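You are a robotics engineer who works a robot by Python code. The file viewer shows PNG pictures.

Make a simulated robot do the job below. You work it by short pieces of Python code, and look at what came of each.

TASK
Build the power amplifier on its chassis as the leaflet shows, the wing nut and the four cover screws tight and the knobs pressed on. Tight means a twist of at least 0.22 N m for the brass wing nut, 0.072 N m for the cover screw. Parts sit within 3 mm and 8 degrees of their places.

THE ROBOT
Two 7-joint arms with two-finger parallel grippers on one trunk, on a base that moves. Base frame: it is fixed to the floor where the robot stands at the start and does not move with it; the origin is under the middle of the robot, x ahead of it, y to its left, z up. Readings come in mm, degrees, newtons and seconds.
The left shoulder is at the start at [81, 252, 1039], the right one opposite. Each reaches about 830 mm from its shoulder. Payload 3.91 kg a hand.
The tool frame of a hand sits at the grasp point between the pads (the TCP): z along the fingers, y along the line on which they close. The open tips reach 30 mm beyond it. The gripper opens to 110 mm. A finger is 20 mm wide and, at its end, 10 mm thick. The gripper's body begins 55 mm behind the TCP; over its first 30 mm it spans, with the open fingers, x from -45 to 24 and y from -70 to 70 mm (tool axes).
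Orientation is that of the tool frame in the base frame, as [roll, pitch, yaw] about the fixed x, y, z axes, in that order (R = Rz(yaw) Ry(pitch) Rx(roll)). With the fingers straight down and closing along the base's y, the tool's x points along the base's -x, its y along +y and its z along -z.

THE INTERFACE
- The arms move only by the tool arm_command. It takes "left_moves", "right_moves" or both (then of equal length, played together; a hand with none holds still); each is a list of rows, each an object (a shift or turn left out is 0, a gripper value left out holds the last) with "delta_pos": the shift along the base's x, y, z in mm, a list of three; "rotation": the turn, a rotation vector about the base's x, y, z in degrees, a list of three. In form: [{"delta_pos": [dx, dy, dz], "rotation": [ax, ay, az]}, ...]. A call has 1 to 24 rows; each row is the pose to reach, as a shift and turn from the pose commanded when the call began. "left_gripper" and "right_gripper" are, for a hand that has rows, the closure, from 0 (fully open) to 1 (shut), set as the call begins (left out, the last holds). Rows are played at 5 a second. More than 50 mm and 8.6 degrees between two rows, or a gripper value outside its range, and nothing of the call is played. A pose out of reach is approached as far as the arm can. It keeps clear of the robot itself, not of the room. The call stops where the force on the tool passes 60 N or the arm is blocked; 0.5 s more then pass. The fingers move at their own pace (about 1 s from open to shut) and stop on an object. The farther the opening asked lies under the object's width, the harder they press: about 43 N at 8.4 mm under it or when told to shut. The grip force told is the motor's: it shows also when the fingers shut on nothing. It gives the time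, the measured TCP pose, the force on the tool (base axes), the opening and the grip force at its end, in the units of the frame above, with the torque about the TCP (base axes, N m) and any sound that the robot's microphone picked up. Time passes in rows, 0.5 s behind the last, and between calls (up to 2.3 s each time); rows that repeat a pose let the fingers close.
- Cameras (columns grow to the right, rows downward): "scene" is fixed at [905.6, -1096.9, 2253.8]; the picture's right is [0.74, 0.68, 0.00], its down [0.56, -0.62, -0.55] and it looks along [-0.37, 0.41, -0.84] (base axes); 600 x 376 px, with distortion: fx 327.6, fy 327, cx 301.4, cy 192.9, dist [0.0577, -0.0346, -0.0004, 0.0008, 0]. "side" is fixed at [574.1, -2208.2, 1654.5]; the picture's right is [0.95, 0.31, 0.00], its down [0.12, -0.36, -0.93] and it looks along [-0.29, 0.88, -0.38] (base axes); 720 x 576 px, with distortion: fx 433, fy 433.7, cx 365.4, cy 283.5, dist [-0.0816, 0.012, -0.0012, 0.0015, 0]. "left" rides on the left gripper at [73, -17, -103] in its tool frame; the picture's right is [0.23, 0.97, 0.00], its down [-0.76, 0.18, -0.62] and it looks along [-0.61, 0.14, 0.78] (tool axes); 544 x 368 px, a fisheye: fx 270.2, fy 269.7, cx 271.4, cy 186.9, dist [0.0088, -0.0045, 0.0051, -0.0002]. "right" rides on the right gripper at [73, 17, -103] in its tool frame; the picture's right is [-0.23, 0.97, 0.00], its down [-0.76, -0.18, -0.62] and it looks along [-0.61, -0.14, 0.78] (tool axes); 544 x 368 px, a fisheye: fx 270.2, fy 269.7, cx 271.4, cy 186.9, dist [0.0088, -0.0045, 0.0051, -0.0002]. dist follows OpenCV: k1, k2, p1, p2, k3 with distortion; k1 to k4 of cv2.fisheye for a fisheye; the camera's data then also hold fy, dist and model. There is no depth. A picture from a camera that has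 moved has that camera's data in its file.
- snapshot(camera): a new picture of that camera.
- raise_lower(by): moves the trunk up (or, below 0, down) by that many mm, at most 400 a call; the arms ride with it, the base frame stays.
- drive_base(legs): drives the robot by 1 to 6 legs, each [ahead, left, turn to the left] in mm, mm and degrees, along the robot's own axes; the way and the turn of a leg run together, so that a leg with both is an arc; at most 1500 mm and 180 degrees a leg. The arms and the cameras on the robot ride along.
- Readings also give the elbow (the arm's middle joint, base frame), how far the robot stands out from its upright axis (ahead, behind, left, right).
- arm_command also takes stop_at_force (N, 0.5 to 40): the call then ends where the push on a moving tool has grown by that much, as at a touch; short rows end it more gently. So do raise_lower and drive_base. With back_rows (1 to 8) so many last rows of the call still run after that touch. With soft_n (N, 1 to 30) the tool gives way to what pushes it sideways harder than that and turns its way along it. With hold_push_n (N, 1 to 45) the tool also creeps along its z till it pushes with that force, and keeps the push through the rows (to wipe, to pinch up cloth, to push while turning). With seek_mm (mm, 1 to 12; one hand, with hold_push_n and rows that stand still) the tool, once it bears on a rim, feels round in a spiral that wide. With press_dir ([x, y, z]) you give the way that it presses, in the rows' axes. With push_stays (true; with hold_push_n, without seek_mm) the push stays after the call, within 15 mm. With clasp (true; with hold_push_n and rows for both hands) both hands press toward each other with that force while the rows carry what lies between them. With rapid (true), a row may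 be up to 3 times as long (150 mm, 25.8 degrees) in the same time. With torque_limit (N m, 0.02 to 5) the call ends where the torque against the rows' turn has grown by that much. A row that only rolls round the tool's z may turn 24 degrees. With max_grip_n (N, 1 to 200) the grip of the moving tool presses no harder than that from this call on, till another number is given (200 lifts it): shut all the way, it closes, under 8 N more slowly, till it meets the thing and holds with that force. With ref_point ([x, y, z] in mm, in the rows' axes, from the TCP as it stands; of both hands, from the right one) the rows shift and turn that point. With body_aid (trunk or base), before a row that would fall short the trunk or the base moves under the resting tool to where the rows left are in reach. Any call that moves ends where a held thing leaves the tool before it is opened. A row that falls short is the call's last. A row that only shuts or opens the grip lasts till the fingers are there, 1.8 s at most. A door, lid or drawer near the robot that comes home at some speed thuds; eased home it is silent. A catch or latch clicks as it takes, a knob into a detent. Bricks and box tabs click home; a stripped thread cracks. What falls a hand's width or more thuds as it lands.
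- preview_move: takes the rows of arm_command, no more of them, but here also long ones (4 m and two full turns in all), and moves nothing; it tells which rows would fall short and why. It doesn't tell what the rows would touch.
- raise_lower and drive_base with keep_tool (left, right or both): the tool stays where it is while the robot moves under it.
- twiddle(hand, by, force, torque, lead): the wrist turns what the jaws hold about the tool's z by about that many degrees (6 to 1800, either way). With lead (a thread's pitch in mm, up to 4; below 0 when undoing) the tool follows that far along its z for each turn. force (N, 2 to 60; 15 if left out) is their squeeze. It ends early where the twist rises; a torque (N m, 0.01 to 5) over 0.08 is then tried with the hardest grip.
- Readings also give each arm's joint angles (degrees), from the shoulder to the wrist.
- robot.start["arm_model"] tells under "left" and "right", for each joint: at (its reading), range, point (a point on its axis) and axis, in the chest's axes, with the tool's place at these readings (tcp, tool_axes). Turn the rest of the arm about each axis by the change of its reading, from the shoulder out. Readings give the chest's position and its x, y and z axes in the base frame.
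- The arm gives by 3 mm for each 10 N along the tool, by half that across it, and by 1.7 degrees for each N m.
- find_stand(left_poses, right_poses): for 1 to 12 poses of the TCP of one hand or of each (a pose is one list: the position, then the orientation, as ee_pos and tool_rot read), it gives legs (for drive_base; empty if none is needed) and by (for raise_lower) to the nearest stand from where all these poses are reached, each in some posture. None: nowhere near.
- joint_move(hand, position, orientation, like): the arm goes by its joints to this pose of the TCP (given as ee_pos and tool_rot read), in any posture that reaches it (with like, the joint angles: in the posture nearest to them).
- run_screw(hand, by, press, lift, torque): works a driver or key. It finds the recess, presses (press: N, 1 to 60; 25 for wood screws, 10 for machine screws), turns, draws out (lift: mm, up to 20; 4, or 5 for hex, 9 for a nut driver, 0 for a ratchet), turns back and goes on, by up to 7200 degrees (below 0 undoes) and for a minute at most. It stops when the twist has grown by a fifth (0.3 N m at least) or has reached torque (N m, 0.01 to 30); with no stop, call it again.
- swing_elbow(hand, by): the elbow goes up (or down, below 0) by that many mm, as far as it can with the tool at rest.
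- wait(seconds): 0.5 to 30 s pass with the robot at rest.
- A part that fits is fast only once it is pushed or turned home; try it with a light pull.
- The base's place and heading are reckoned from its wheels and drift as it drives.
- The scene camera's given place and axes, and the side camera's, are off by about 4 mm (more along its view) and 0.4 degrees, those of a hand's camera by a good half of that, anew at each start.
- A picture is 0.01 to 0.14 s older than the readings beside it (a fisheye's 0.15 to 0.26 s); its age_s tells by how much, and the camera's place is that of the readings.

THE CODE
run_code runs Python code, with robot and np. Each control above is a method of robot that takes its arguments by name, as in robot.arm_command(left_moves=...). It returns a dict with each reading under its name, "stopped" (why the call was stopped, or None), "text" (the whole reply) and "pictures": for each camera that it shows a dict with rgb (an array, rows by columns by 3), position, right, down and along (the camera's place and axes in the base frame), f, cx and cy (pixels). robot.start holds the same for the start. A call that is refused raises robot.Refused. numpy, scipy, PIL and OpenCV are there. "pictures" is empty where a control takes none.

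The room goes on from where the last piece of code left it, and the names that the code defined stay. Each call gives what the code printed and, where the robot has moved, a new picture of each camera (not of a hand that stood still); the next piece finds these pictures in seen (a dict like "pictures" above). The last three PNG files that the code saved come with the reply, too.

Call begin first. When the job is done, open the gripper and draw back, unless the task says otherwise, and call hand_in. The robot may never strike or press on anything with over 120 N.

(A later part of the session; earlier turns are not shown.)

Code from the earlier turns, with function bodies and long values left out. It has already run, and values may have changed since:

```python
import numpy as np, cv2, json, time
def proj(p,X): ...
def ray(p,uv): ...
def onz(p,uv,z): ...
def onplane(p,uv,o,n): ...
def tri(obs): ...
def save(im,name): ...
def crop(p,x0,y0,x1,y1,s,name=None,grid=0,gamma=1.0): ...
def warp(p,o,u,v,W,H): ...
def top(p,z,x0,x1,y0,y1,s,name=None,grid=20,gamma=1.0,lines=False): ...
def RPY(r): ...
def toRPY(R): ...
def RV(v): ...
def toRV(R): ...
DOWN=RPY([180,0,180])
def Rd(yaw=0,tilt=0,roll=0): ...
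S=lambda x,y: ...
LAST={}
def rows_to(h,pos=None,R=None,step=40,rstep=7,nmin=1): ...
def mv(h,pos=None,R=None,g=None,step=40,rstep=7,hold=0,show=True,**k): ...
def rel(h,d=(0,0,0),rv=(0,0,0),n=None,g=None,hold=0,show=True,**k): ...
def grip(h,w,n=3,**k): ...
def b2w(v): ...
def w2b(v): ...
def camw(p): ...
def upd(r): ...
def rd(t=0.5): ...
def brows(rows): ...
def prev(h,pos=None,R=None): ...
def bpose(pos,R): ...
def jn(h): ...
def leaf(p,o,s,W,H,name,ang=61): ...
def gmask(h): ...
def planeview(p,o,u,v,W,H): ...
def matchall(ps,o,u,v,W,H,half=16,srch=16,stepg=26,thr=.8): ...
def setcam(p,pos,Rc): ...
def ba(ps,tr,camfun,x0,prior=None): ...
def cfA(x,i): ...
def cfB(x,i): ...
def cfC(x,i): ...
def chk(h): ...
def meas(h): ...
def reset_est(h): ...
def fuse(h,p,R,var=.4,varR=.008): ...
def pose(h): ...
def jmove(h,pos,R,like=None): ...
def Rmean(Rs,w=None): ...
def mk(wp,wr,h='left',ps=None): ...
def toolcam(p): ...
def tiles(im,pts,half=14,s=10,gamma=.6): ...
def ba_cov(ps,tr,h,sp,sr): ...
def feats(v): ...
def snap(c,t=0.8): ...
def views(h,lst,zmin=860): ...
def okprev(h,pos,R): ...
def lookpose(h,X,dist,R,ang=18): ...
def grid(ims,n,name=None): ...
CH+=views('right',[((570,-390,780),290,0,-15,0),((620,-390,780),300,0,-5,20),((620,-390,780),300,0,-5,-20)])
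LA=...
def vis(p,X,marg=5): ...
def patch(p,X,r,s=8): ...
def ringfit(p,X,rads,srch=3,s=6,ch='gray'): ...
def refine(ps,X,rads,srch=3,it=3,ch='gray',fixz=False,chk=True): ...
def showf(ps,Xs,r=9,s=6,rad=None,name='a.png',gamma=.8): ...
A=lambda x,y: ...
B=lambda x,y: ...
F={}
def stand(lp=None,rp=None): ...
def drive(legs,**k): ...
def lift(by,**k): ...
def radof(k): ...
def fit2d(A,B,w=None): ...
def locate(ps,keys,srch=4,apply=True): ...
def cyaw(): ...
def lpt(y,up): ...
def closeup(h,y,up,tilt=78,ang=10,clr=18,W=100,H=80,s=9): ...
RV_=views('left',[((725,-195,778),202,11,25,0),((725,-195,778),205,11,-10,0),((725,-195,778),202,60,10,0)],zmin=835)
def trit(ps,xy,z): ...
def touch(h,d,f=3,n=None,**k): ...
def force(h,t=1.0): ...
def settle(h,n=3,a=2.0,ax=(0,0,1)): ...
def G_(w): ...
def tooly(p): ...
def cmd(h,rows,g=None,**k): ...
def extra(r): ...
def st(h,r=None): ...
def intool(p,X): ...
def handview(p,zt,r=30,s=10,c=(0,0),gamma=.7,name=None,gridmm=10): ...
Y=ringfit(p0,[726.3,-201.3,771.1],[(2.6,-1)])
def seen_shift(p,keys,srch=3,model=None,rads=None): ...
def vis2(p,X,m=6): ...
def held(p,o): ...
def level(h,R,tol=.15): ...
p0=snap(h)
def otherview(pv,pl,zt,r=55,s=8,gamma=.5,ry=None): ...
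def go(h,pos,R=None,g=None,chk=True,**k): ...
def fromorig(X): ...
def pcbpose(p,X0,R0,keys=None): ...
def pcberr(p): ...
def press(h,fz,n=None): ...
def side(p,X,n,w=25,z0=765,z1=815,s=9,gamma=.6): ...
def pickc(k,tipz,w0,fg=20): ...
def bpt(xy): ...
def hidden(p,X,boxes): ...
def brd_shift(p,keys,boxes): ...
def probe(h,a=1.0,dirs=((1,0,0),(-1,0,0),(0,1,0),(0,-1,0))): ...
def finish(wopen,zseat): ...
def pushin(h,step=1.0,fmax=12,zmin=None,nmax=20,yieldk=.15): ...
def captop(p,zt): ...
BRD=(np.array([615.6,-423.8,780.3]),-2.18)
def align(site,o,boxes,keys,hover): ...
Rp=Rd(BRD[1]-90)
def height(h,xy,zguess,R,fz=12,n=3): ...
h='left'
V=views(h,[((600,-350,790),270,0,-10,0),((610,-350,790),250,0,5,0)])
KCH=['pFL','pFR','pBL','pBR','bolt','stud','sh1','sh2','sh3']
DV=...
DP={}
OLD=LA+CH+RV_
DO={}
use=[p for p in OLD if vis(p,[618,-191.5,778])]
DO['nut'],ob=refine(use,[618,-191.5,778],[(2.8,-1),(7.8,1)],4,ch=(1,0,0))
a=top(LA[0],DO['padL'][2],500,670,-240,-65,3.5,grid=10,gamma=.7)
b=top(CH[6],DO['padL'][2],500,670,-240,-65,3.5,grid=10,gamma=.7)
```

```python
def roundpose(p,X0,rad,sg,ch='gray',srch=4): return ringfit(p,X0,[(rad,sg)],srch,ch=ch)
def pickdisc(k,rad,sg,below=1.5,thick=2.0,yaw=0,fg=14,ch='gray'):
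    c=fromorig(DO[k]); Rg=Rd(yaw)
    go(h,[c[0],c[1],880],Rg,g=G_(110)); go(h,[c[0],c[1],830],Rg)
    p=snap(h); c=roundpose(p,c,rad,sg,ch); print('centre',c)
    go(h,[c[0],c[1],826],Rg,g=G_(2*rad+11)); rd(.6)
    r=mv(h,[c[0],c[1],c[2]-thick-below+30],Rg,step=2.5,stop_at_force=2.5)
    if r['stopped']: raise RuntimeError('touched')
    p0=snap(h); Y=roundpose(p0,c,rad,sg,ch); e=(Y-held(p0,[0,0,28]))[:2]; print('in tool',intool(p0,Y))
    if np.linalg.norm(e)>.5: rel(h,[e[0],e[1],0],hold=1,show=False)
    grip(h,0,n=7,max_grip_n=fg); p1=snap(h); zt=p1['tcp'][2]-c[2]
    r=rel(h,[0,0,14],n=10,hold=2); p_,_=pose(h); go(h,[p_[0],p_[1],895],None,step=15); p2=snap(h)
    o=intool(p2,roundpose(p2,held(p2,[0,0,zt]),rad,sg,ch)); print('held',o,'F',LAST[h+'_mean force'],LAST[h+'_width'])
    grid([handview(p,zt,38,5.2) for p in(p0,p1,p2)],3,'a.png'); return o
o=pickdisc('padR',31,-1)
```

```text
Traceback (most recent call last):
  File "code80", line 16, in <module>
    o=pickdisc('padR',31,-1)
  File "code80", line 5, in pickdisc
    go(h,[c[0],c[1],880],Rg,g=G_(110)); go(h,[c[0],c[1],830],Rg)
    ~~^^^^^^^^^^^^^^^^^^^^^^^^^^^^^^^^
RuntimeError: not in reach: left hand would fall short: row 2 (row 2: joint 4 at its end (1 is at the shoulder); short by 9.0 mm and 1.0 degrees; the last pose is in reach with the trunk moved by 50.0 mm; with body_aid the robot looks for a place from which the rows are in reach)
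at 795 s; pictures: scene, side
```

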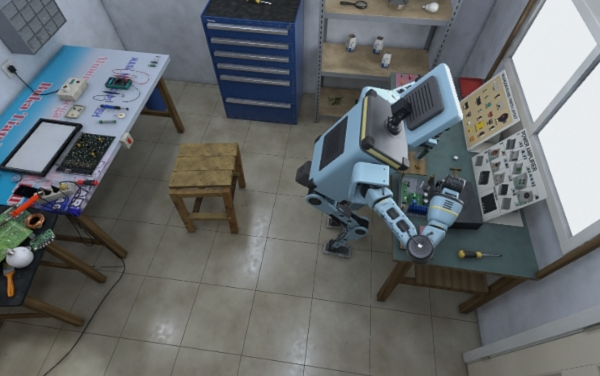

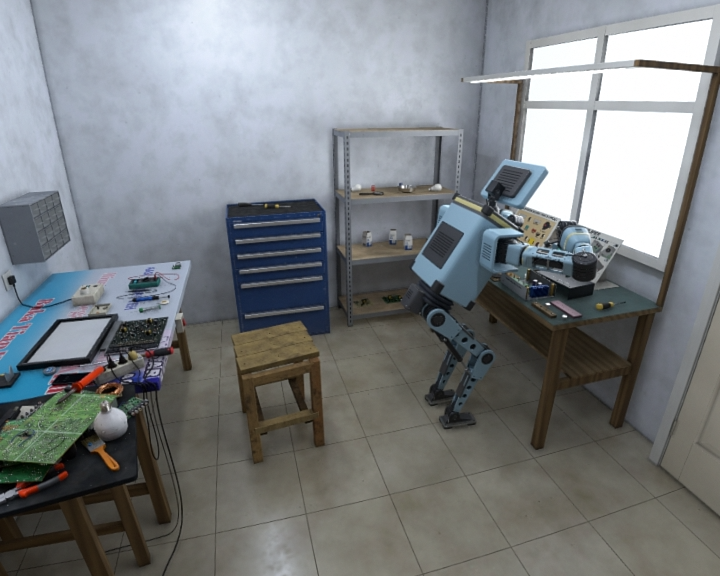

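```python
drive([[-62,35,0.7]])
V=views(h,[((600,-350,790),270,0,-10,0),((610,-350,790),250,0,5,0)])
for k in('sh1','sh2','sh3'): F[k][2]=847.3
G=locate(V,KCH,5); print(cyaw())
for a,R in (([540,-110,890],Rd(0)),([540,-110,802],Rd(0)),([832,275,810],Rd(0)),([832,275,890],Rd(0)),([628,-328,800],Rd(0))): print(okprev(h,a,R)[1][:120])
o=pickdisc('padR',31,-1)
```

```text
base [ 191.61 -271.28] 0.10000000000000142 stop None
n 10 shift [-1.04  0.52] rot -0.06 res med 0.43 per view [array([0.2, 0.2]), array([ 0., -0.])]
-2.146831367765209
every row is in reach
every row is in reach
every row is in reach
every row is in reach
every row is in reach
centre [ 543.04 -196.22  775.8 ]
left pos [ 543.  -196.7  802.6] est [ 543.  -196.3  802.3] dR [ 0.   0.2 -0.1] F [-0.6  0.3  0.3] T [-0.    0.04  0.05] w 73.4 gf 0.0 
in tool [-0.59 -0.35 26.85]
left pos [ 544.5 -197.5  802.6] est [ 543.7 -196.7  802.5] dR [0.  0.3 0.2] F [ 0.   0.1 -0. ] T [-0.02 -0.02  0.  ] w 61.1 gf 11.9 
left pos [ 543.2 -196.8  816.2] est [ 543.7 -196.8  816.5] dR [0.  0.3 0.2] F [ 0.1 -0.   0.1] T [-0.   -0.02  0.  ] w 61.1 gf 11.7 
held [ 2.46 -0.28 26.85] F [ 0.07 -0.02 -0.11] 61.1
at 820 s; pictures: scene, right, left, side, a.png
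```

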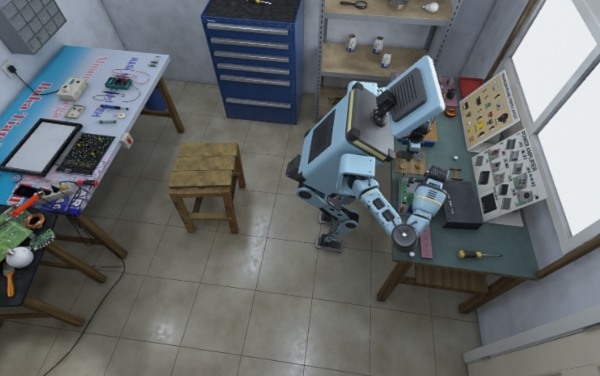

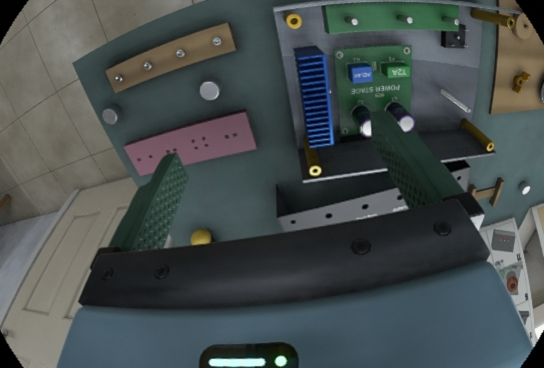

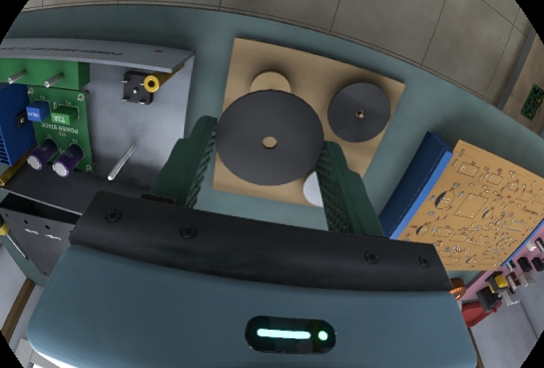

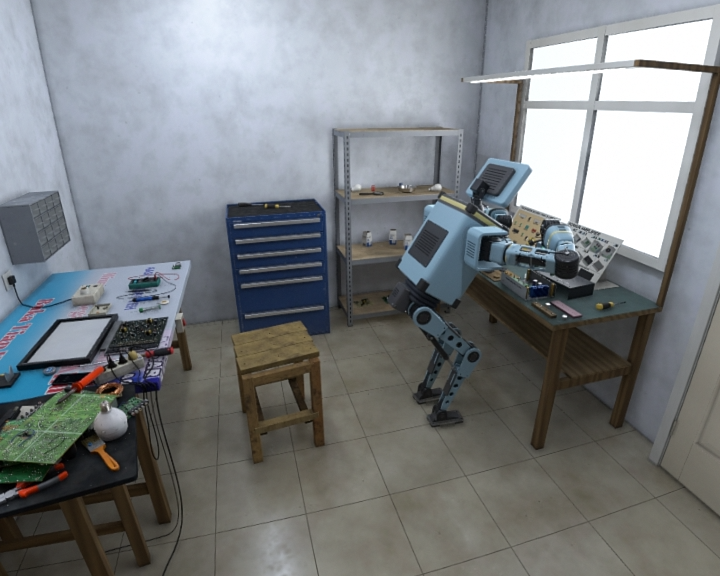

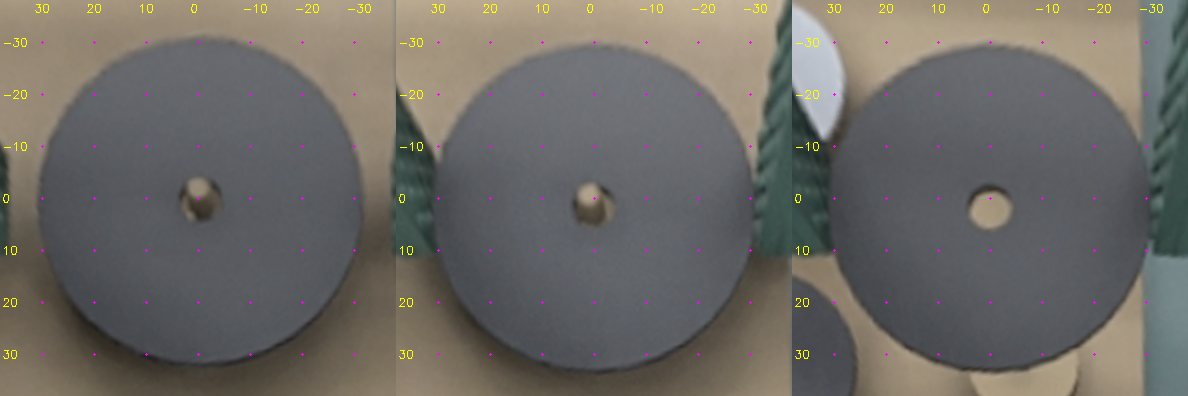

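```python
go('right',[620,-680,960],Rd(0))
o=np.array([1.6,-.2,27.8]); Rp=Rd(0)
def overbolt(o,hover,keys=('stud','pFL','pBL','sh1','sh2','pFR'),R=Rp):
    off=R@o; b=F['bolt']
    go(h,[b[0]-off[0],b[1]-off[1],905],R,step=20); E=[]
    go(h,[b[0]-off[0],b[1]-off[1],hover+3],R,step=10)
    for i in range(2):
        rel(h,[0,0,-1.5],show=False); p=snap(h); D=seen_shift(p,keys,2.5); print({k:v.round(1) for k,v in D.items()})
        E.append(b[:2]+np.median(list(D.values()),0)-held(p,o)[:2])
    e=np.mean(E,0); print('err',E); rel(h,[e[0]*.7,e[1]*.7,0],hold=1,show=False); return p
p=overbolt(o,866)
r=touch(h,[0,0,-8.5],1.5,n=10)
p=snap(h); handview(p,26.85,14,14,gridmm=2,name='a.png'); print(intool(p,F['bolt']))
```

```text
{'stud': array([-0.2, -0.3]), 'pBL': array([-0. ,  0.2])}
{'stud': array([-0. , -0.2]), 'pBL': array([0.2, 0.3])}
err [array([ 0.17, -0.01]), array([0.15, 0.03])]
left pos [ 630.7 -328.   857. ] est [ 630.2 -327.7  857.6] dR [-0.3 -0.1  0.1] F [ 0.1  0.2 -0.2] T [ 0.02 -0.    0.01] w 61.1 gf 11.8 
[ 1.58 -0.15 30.76]
at 831 s; pictures: scene, right, left, side, a.png
```

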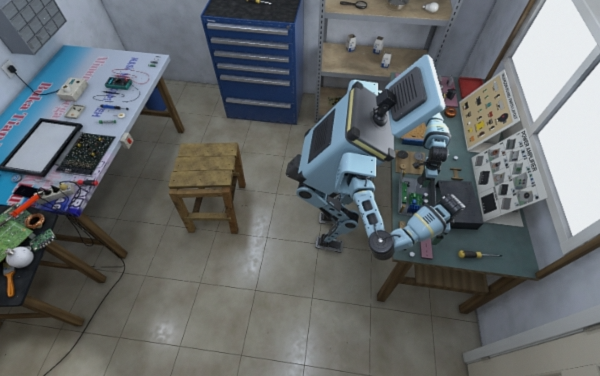

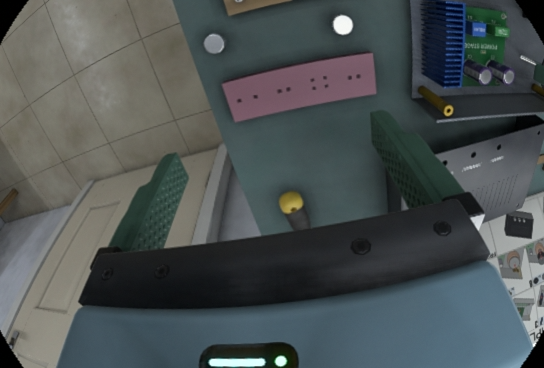

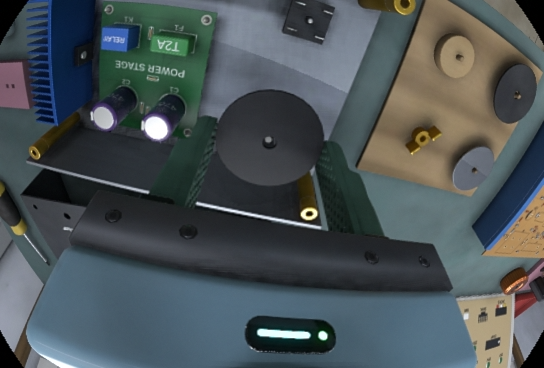

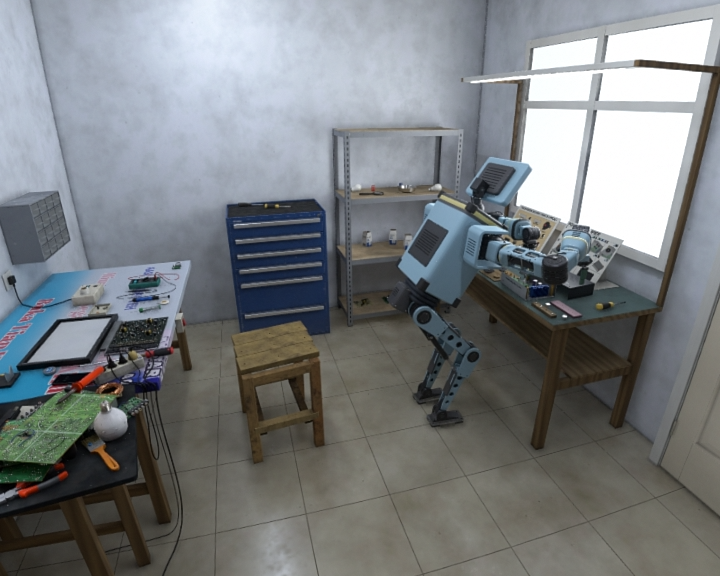

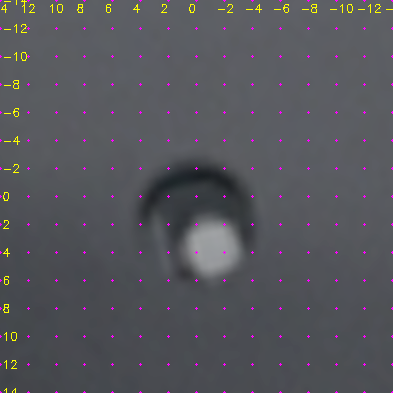

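```python
r=rel(h,[0,-.4,-48],n=24,stop_at_force=2.5)
if not r['stopped']: r=touch(h,[0,0,-12],2.5,n=16)
p=snap(h); handview(p,26.85,38,8,name='a.png')
```

```text
left pos [ 630.6 -328.4  810. ] est [ 630.2 -328.1  809.7] dR [-0.3 -0.1  0.1] F [ 0.6 -0.2  0.2] T [-0.01  0.02  0.01] w 61.1 gf 11.9 
left pos [ 630.3 -326.5  798.3] est [ 630.2 -327.9  797.7] dR [-0.2 -0.1  0.1] F [-0.1  0.3  1.6] T [0.11 0.01 0.  ] w 61.1 gf 12.0
at 841 s; pictures: scene, left, side, a.png
```

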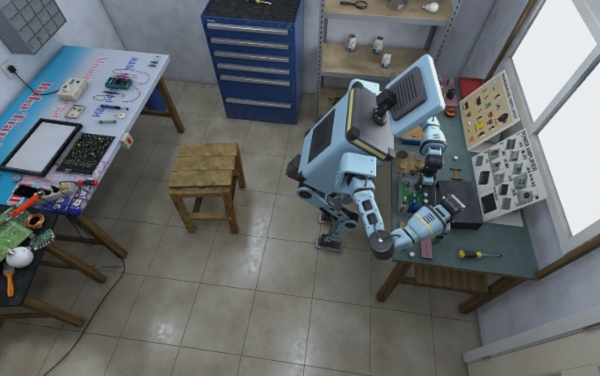

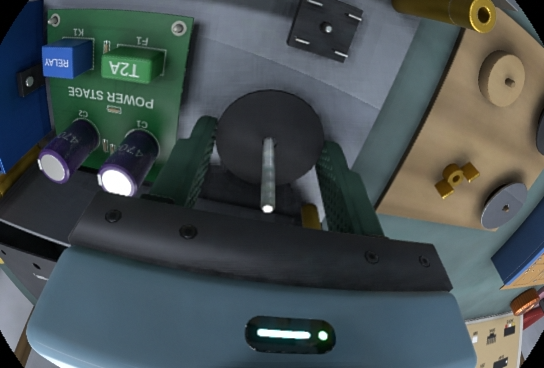

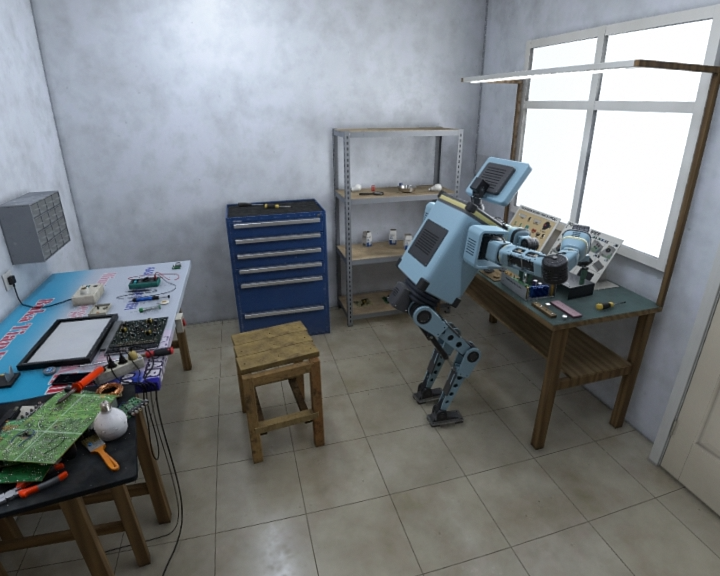

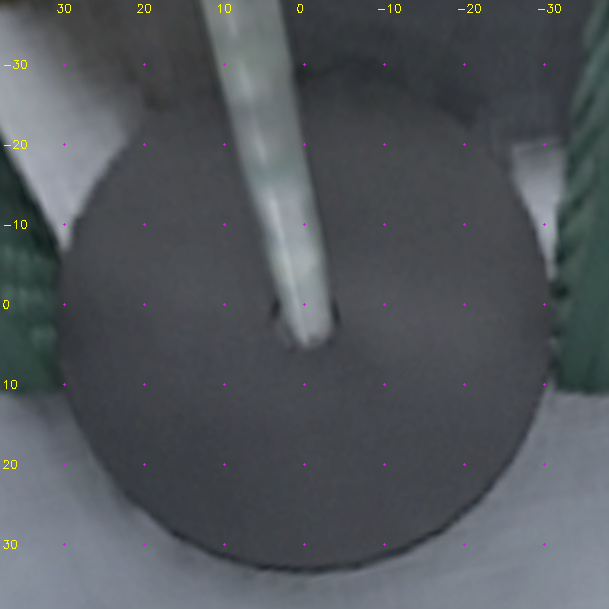

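```python
rel(h,[0,0,1.0],hold=1,show=False); grip(h,67,n=6)
r=rel(h,[0,0,40],n=10,stop_at_force=4); p=snap(h); print('pad',roundpose(p,[F['bolt'][0],F['bolt'][1],771],31.3,-1),F['bolt'])
go(h,[630,-328,910],Rd(0),g=G_(110))
go(h,[760,150,930],Rd(0,5))
TV=views(h,[((832,275,800),225,0,8,0),((832,275,800),225,30,25,0),((832,275,800),225,-30,15,0)],zmin=850)
XT,ob=refine(TV,fromorig([832,276,797]),[(3.6,-1),(14.3,-1)],5,ch=(1,0,0)); print(XT,len(ob),[o[2][:2] for o in ob])
grid([top(p,XT[2],XT[0]-48,XT[0]+48,XT[1]-48,XT[1]+48,4.1,grid=10,gamma=.7) for p in TV],3,'a.png')
```

```text
left pos [ 630.1 -326.5  798.3] est [ 630.2 -327.9  798.8] dR [-0.2 -0.1  0.1] F [-0.   0.1  0.1] T [0.01 0.01 0.04] w 67.2 gf 0.1 
left pos [ 630.4 -326.7  839.3] est [ 630.2 -327.8  838.9] dR [-0.2 -0.1  0.1] F [ 0.3 -0.2 -0.6] T [-0.01  0.03 -0.03] w 67.2 gf 0.0 
pad [ 627.5  -328.16  771.  ] [ 628.54 -327.93  826.82]
[839.18 274.52 793.  ] 3 [array([840.68, 274.82]), array([839.09, 274.48]), array([838.41, 274.59])]
at 858 s; pictures: scene, left, side, a.png
```

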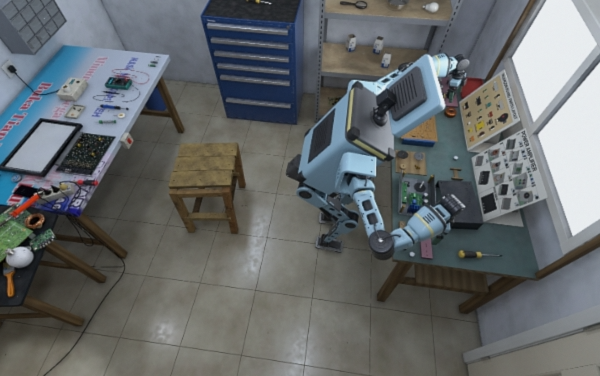

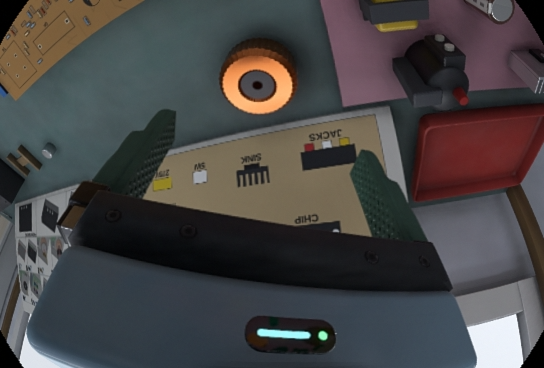

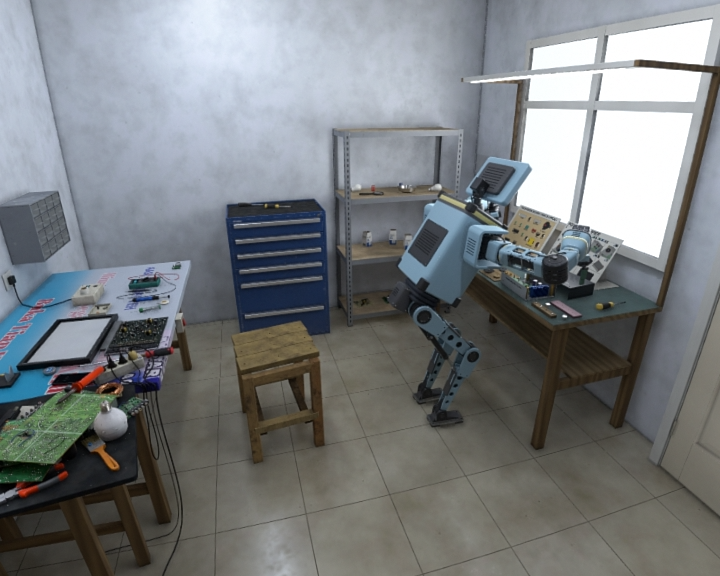

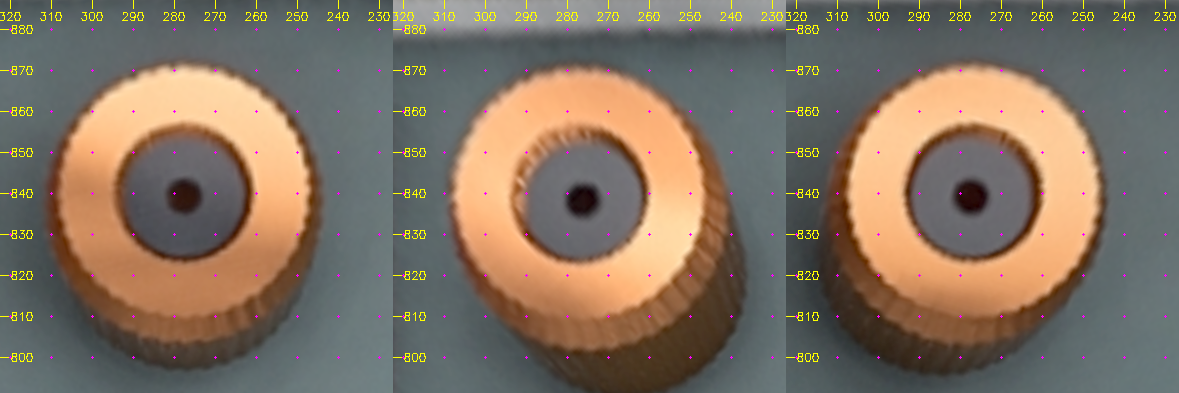

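```python
XT,res=trit(TV,[(839.3,277.6),(838.5,276.2),(839.3,277.4)],793); print(XT,res)
XT,ob=refine(TV,XT,[(4,-1)],2); print(XT,[o[2][:2] for o in ob])
Rg=Rd(0)
go(h,[XT[0],XT[1],850],Rg,g=G_(86)); rd(.5)
r=mv(h,[XT[0],XT[1],797],Rg,step=3,stop_at_force=3)
p0=snap(h); Y=ringfit(p0,XT,[(4,-1)],3); print(intool(p0,Y))
```

```text
[840.12 277.2  791.25] [-0.48 -0.15  0.03  0.27  0.29 -0.23]
[840.13 277.27 791.28] [array([840.39, 277.62]), array([839.73, 277.1 ]), array([840.22, 276.97])]
Traceback (most recent call last):
  File "code85", line 5, in <module>
    go(h,[XT[0],XT[1],850],Rg,g=G_(86)); rd(.5)
    ~~^^^^^^^^^^^^^^^^^^^^^^^^^^^^^^^^^
RuntimeError: not in reach: left hand would fall short: row 3 (row 3: the arm is stretched; short by 5.0 mm and 2.0 degrees; the last pose is in reach with the trunk moved by -50.0 mm; with body_aid the robot looks for a place from which the rows are in reach)
at 858 s; pictures: scene, side
```

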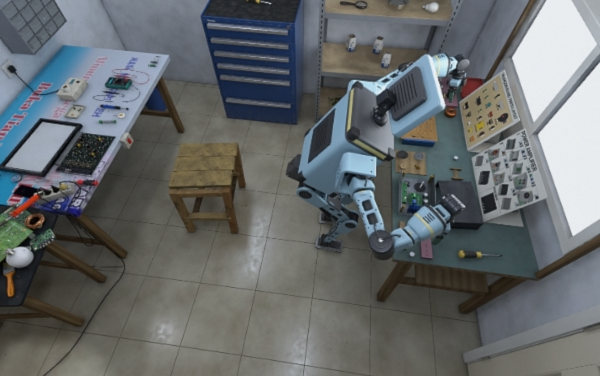

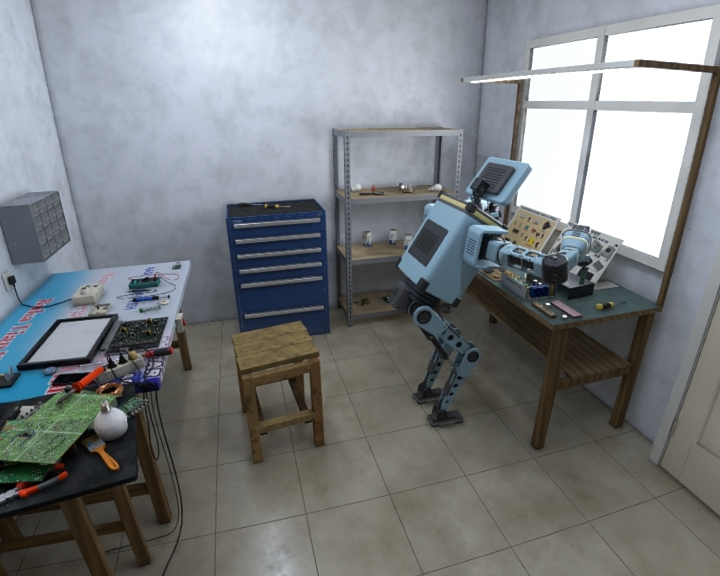

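```python
rel(h,[-20,0,50],show=False); rel('right',[0,0,50],show=False); lift(-50)
print(okprev(h,[XT[0],XT[1],797],Rg),okprev(h,[XT[0],XT[1],850],Rg))
go(h,[XT[0],XT[1],850],Rg,g=G_(86)); rd(.5); jn(h)
r=mv(h,[XT[0],XT[1],797],Rg,step=3,stop_at_force=3)
p0=snap(h); Y=ringfit(p0,XT,[(4,-1)],3); print(intool(p0,Y))
```

```text
chest [ 260.09 -276.43 1028.3 ] None
(True, 'every row is in reach') (True, 'every row is in reach')
left joints [117.8, 36.3, -44.4, 24.2, 49.2, -100.2, -18.8] elbow [ 557.1   156.59 1001.6 ]
left pos [839.3 277.  796.4] est [839.9 277.2 796.8] dR [ 0.3 -0.1 -0.3] F [-0.3 -0.5 -0.7] T [-0.02  0.    0.  ] w 86.3 gf 0.0 
[-0.19  0.12  5.51]
at 870 s; pictures: scene, left, side
```

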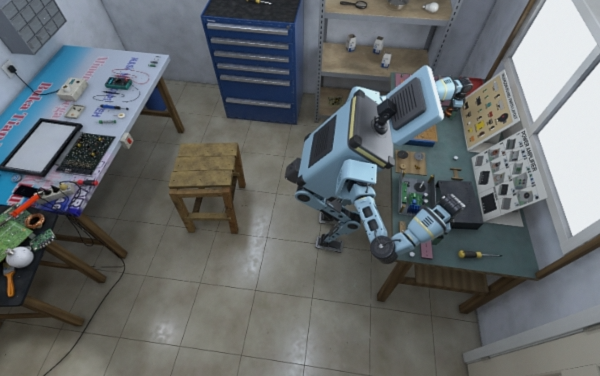

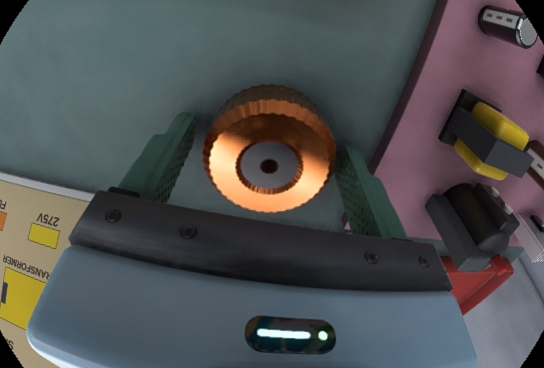

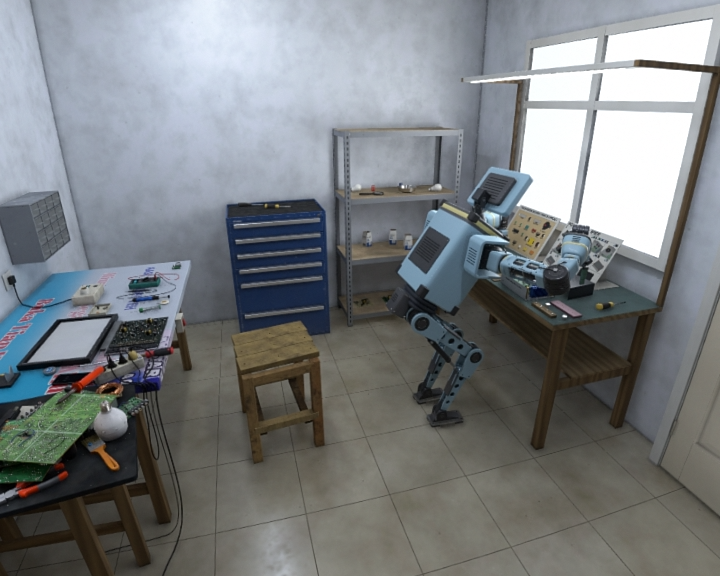

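```python
grip(h,0,n=7,max_grip_n=200)
r=rel(h,[0,0,15],n=8,hold=3); 
p_,_=pose(h); r=rel(h,[-15,-8,75],n=8,hold=3)
p2=snap(h); Y=ringfit(p2,held(p2,[0,0,5.5]),[(4,-1)],3); print(intool(p2,Y),p2['tcp'],pose(h)[0],toRPY(p2['Rt']@DOWN.T))
grid([handview(p,5.5,42,6) for p in(p0,p2)],2,'a.png')
```

```text
left pos [839.1 277.5 796.8] est [839.9 277.2 796.8] dR [ 0.3 -0.1  0.3] F [0.  0.2 0.1] T [-0.01  0.11  0.  ] w 69.7 gf 42.9 
left pos [840.8 276.  810.7] est [839.9 277.2 811.8] dR [0.3 0.  0.3] F [-0.2 -0.3 -5.4] T [ 0.   -0.04  0.01] w 69.7 gf 42.9 
left pos [825.7 269.2 885.6] est [824.9 269.2 886.8] dR [0.3 0.  0.3] F [-0.2 -0.3 -5.2] T [0.03 0.01 0.  ] w 69.7 gf 43.3 
[-0.15 -0.2   5.5 ] [825.87 269.57 885.55] [824.85 269.17 886.82] [ 0.26 -0.01  0.22]
at 877 s; pictures: scene, left, side, a.png
```

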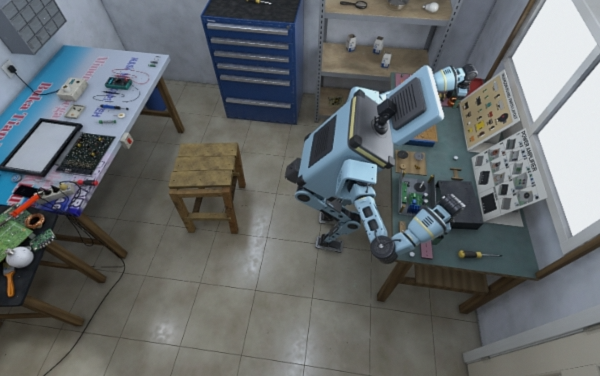

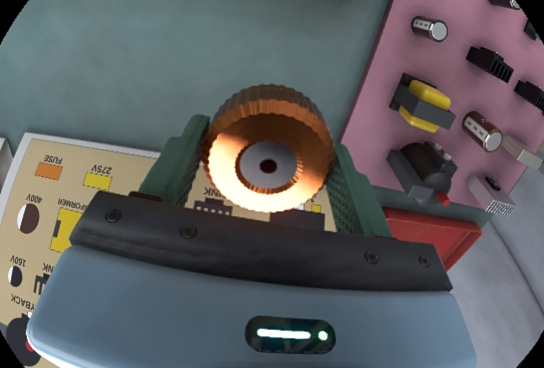

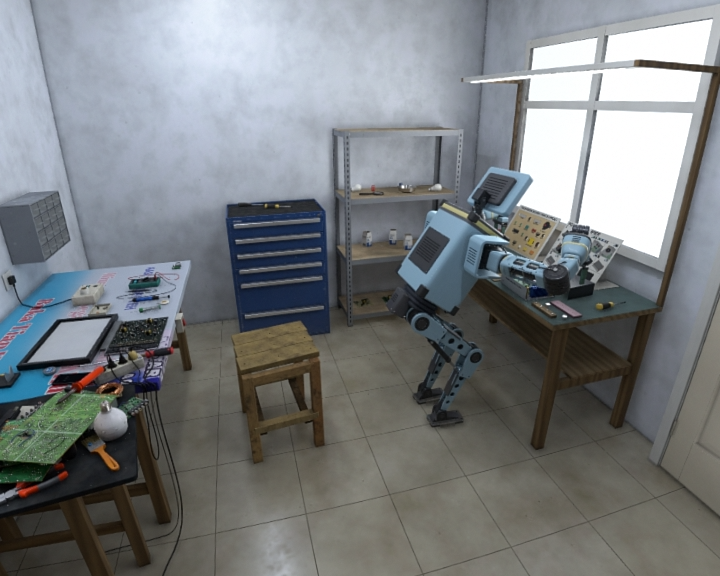

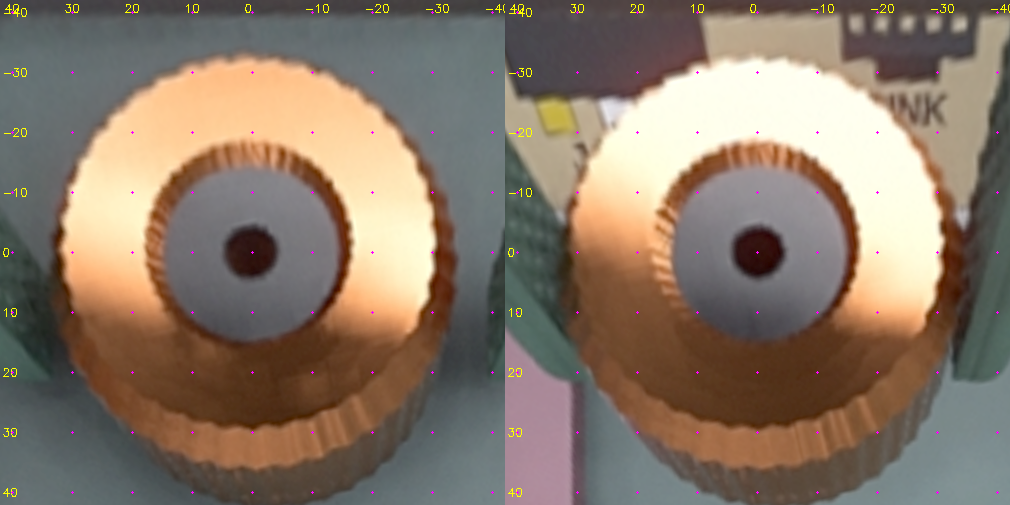

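```python
go(h,[700,0,915],Rd(0),step=22); 
o=np.array([-.15,-.2,36.8]); print(okprev(h,[628.5,-328,806],Rd(0)))
p=overbolt(o,873,keys=('stud','pBL','sh1','pFL'))
r=touch(h,[0,0,-16],2.5,n=16)
if not r['stopped']:
    r=rel(h,[0,0,-40],n=20,stop_at_force=3)
    if not r['stopped']: r=touch(h,[0,0,-16],7,n=20)
print(force(h))
```

```text
(True, 'every row is in reach')
{'stud': array([0.2, 0.2]), 'pBL': array([0.2, 1.1])}
{'stud': array([-0.2,  0.1]), 'pBL': array([0.1, 1. ]), 'pFL': array([-0.8,  0.3])}
err [array([-0.01,  0.74]), array([-0.17,  0.7 ])]
left pos [ 628.4 -326.9  856.2] est [ 628.3 -327.2  857. ] dR [0.3 0.  0.3] F [-0.8 -0.4 -4.9] T [0.01 0.02 0.04] w 69.7 gf 42.9 
left pos [ 630.  -327.8  815.9] est [ 628.3 -327.2  817. ] dR [0.3 0.  0.3] F [ 0.   0.  -5.9] T [ 0.01 -0.01  0.  ] w 69.7 gf 43.3 
left pos [ 628.4 -327.1  807.9] est [ 628.3 -327.2  807.9] dR [0.3 0.  0.3] F [-0.2 -0.3 -5.4] T [-0.03  0.02  0.01] w 69.7 gf 43.9 TOUCH in row 16
[ 0.1   0.14 -5.45]
at 901 s; pictures: scene, left, side
```

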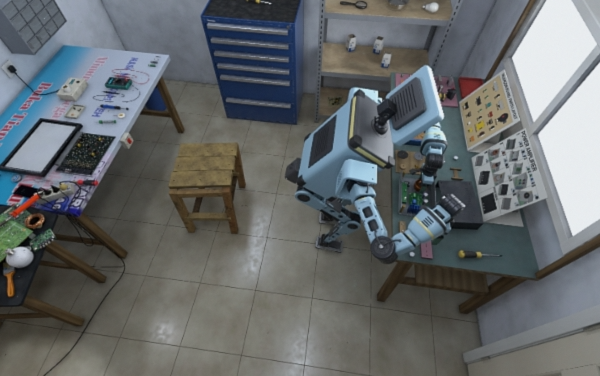

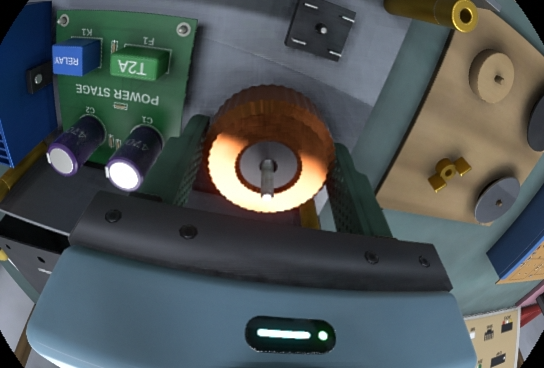

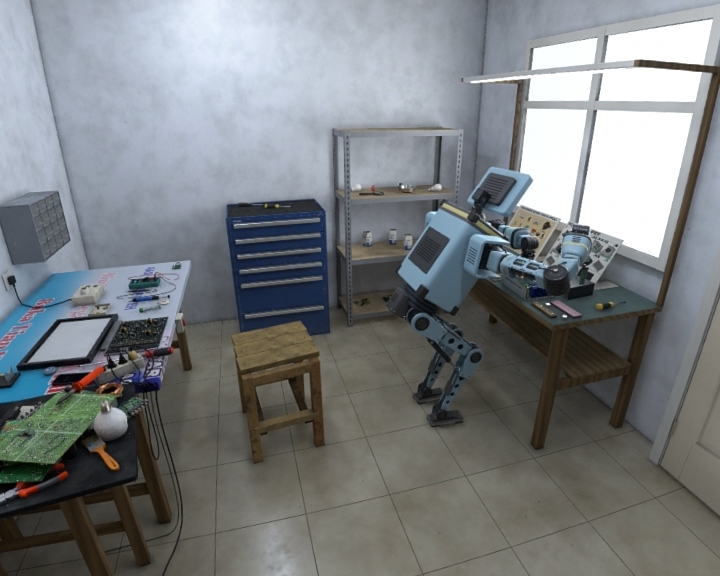

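```python
r=rel(h,[0,0,-3],n=5,hold=3)
grip(h,76,n=6)
r=rel(h,[0,0,45],n=10,stop_at_force=4); assert not r['stopped']
go(h,[628,-327,900],Rd(0),g=G_(110))
lift(50); go('right',[620,-680,960],Rd(0))
o2=pickdisc('padL',31.4,-1)
```

```text
left pos [ 628.5 -327.3  807.9] est [ 628.3 -327.2  804.9] dR [ 0.3 -0.1  0.3] F [-0.   0.5  3. ] T [ 0.01  0.01 -0.02] w 69.7 gf 42.9 
left pos [ 628.5 -327.2  807.9] est [ 628.3 -327.2  804.9] dR [0.3 0.  0.3] F [-0.3  0.1 -0.8] T [ 0.01  0.02 -0.02] w 75.8 gf 0.1 
left pos [ 628.9 -326.9  850.1] est [ 628.7 -327.   850. ] dR [0.3 0.  0.3] F [-0.6  0.   0.4] T [ 0.01  0.   -0.02] w 75.8 gf 0.2 
chest [ 252.15 -275.74 1072.6 ] None
centre [ 540.72 -111.71  775.94]
left pos [ 540.  -110.5  802.7] est [ 540.6 -111.5  802.5] dR [0.  0.2 0.3] F [1.1 0.2 0.3] T [ 0.01 -0.02  0.  ] w 73.9 gf 0.1 
in tool [ 0.09 -0.62 26.43]
left pos [ 541.2 -111.8  802.4] est [ 540.7 -112.1  802.4] dR [0.1 0.2 0.3] F [ 0.   0.1 -0. ] T [ 0.01  0.   -0.02] w 61.1 gf 12.1 
left pos [ 540.9 -112.1  815.6] est [ 540.8 -112.   816.5] dR [0.1 0.2 0.3] F [ 0.1  0.4 -0.2] T [-0.01 -0.03  0.03] w 61.1 gf 12.4 
held [-0.83 -0.08 26.73] F [ 0.4  -0.03  0.04] 61.1
at 932 s; pictures: scene, left, side, a.png
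```

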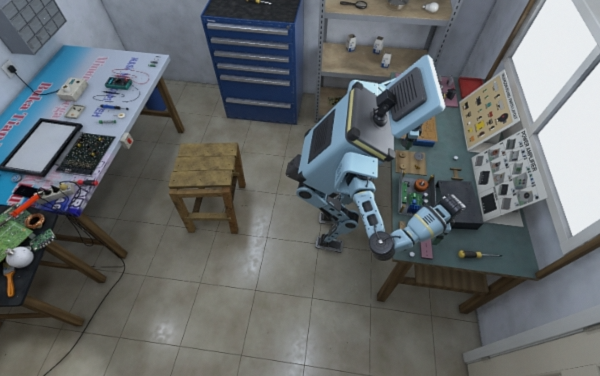

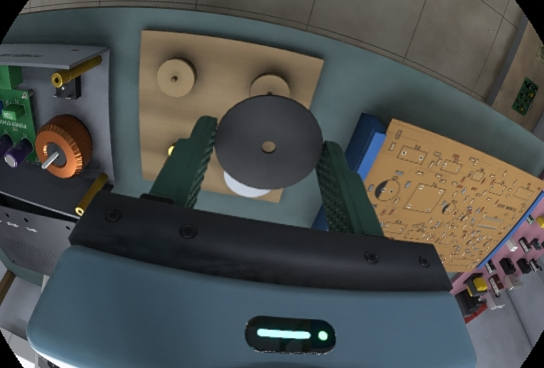

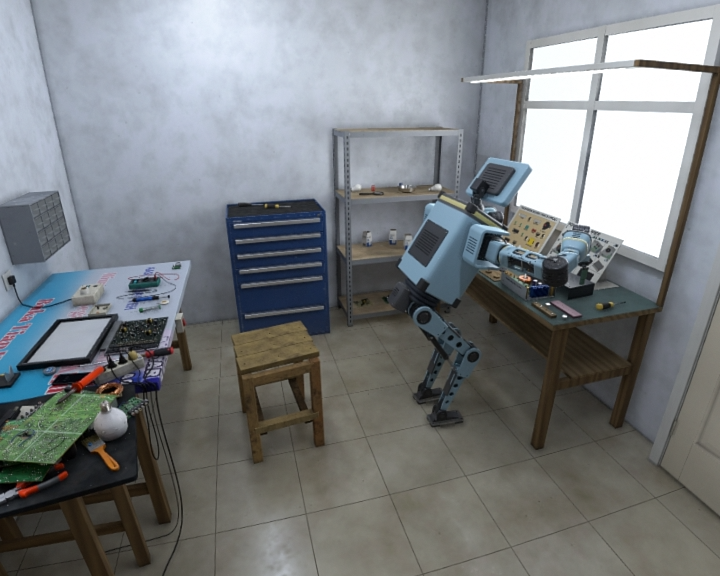

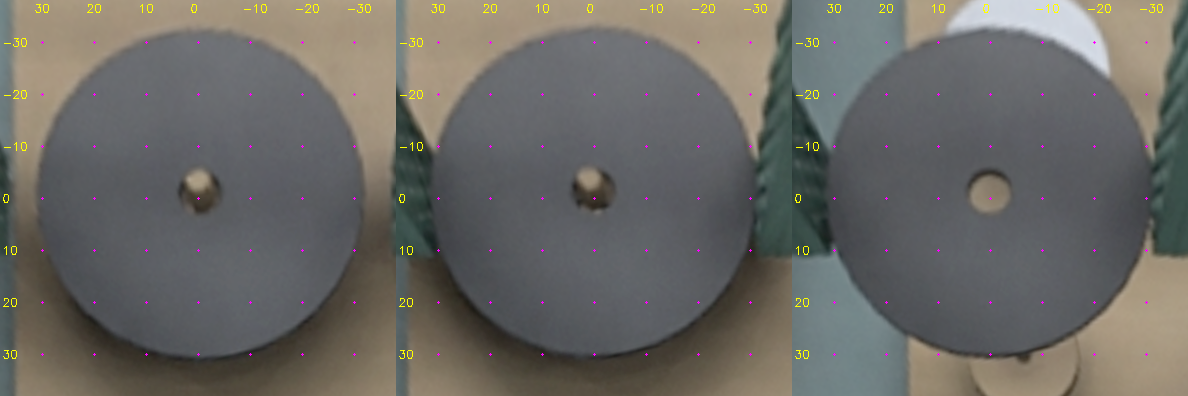

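```python
o=np.array([-1.3,-.1,27.7])
p=overbolt(o,866,keys=('stud','pBL','pFL'))
r=touch(h,[0,0,-8.5],1.5,n=10)
p=snap(h); a=handview(p,26.7,14,14,gridmm=2); print(intool(p,F['bolt']))
Y=ringfit(p,F['bolt'],[(2.3,1)],2); e=(Y-held(p,o))[:2]; print('bolt vs hole',e)
assert np.linalg.norm(e)<1.3
r=touch(h,[e[0]*.7,e[1]*.7,-26],2.5,n=24)
p=snap(h); save(np.hstack([a,cv2.resize(handview(p,26.7,40,5),a.shape[:2])]),'a.png')
```

```text
{'stud': array([-0.1, -0.2]), 'pBL': array([0.3, 0.4]), 'pFL': array([-0.6,  0.3])}
{'stud': array([-0.1, -0.1]), 'pBL': array([0.3, 0.5]), 'pFL': array([-0.6,  0.3])}
err [array([-0.35,  0.26]), array([-0.33,  0.18])]
left pos [ 626.9 -326.4  857.5] est [ 627.2 -327.4  857.1] dR [-0.1  0.  -0.3] F [ 0.2 -0.2 -0.5] T [-0.   -0.02 -0.03] w 61.1 gf 12.3 
[-1.55 -0.53 30.71]
bolt vs hole [-0.01 -0.96]
left pos [ 628.  -327.5  851.5] est [ 627.1 -327.6  851.5] dR [-0.1  0.  -0.3] F [0.2 0.1 0.7] T [ 0.04 -0.01 -0.03] w 61.1 gf 12.6 TOUCH in row 7
at 945 s; pictures: scene, left, side, a.png
```

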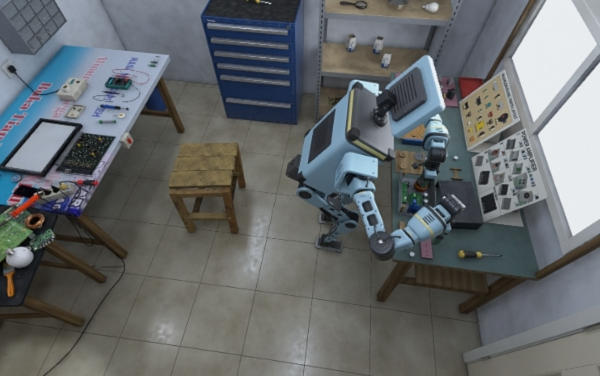

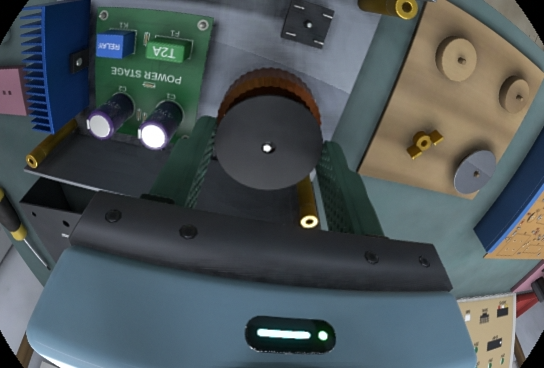

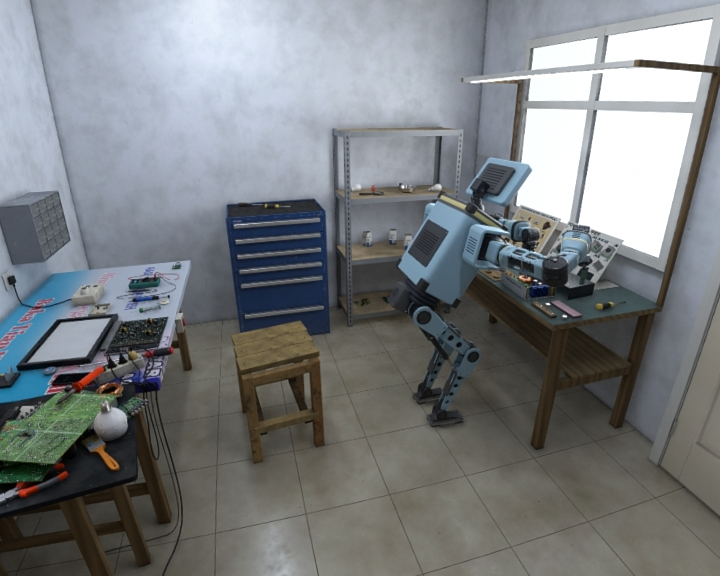

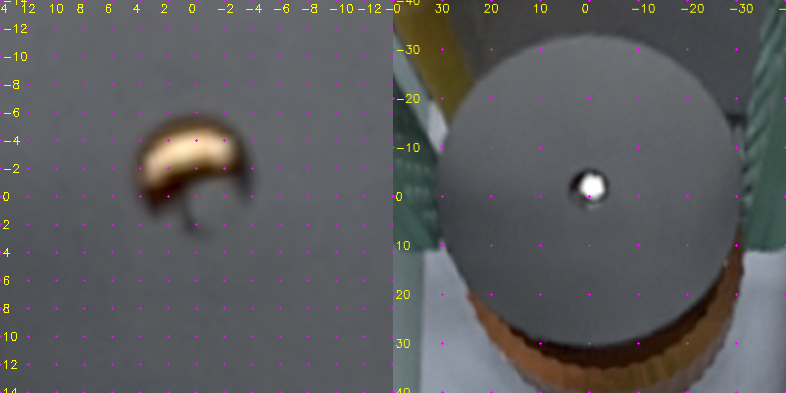

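```python
rel(h,[0,0,1],show=False); rel(h,[.2,-.7,0],hold=2)
p=snap(h); a=handview(p,26.2,14,14,gridmm=2)
r=touch(h,[0,0,-8],2,n=16)
p=snap(h); save(np.hstack([a,cv2.resize(handview(p,26.7,40,5),a.shape[:2])]),'a.png'); print(LAST[h+'_mean force'])
```

```text
left pos [ 627.6 -328.5  854.3] est [ 627.3 -328.1  853.2] dR [-0.1  0.  -0.3] F [ 0.3  0.  -0.1] T [0.02 0.03 0.  ] w 61.1 gf 12.4 
left pos [ 626.7 -326.9  845. ] est [ 627.2 -327.9  845.1] dR [-0.1  0.  -0.3] F [-1.2 -0.2 -0.8] T [ 0.03 -0.03  0.  ] w 61.1 gf 12.3 
[-0.28 -0.24 -0.15]
at 952 s; pictures: scene, left, side, a.png
```

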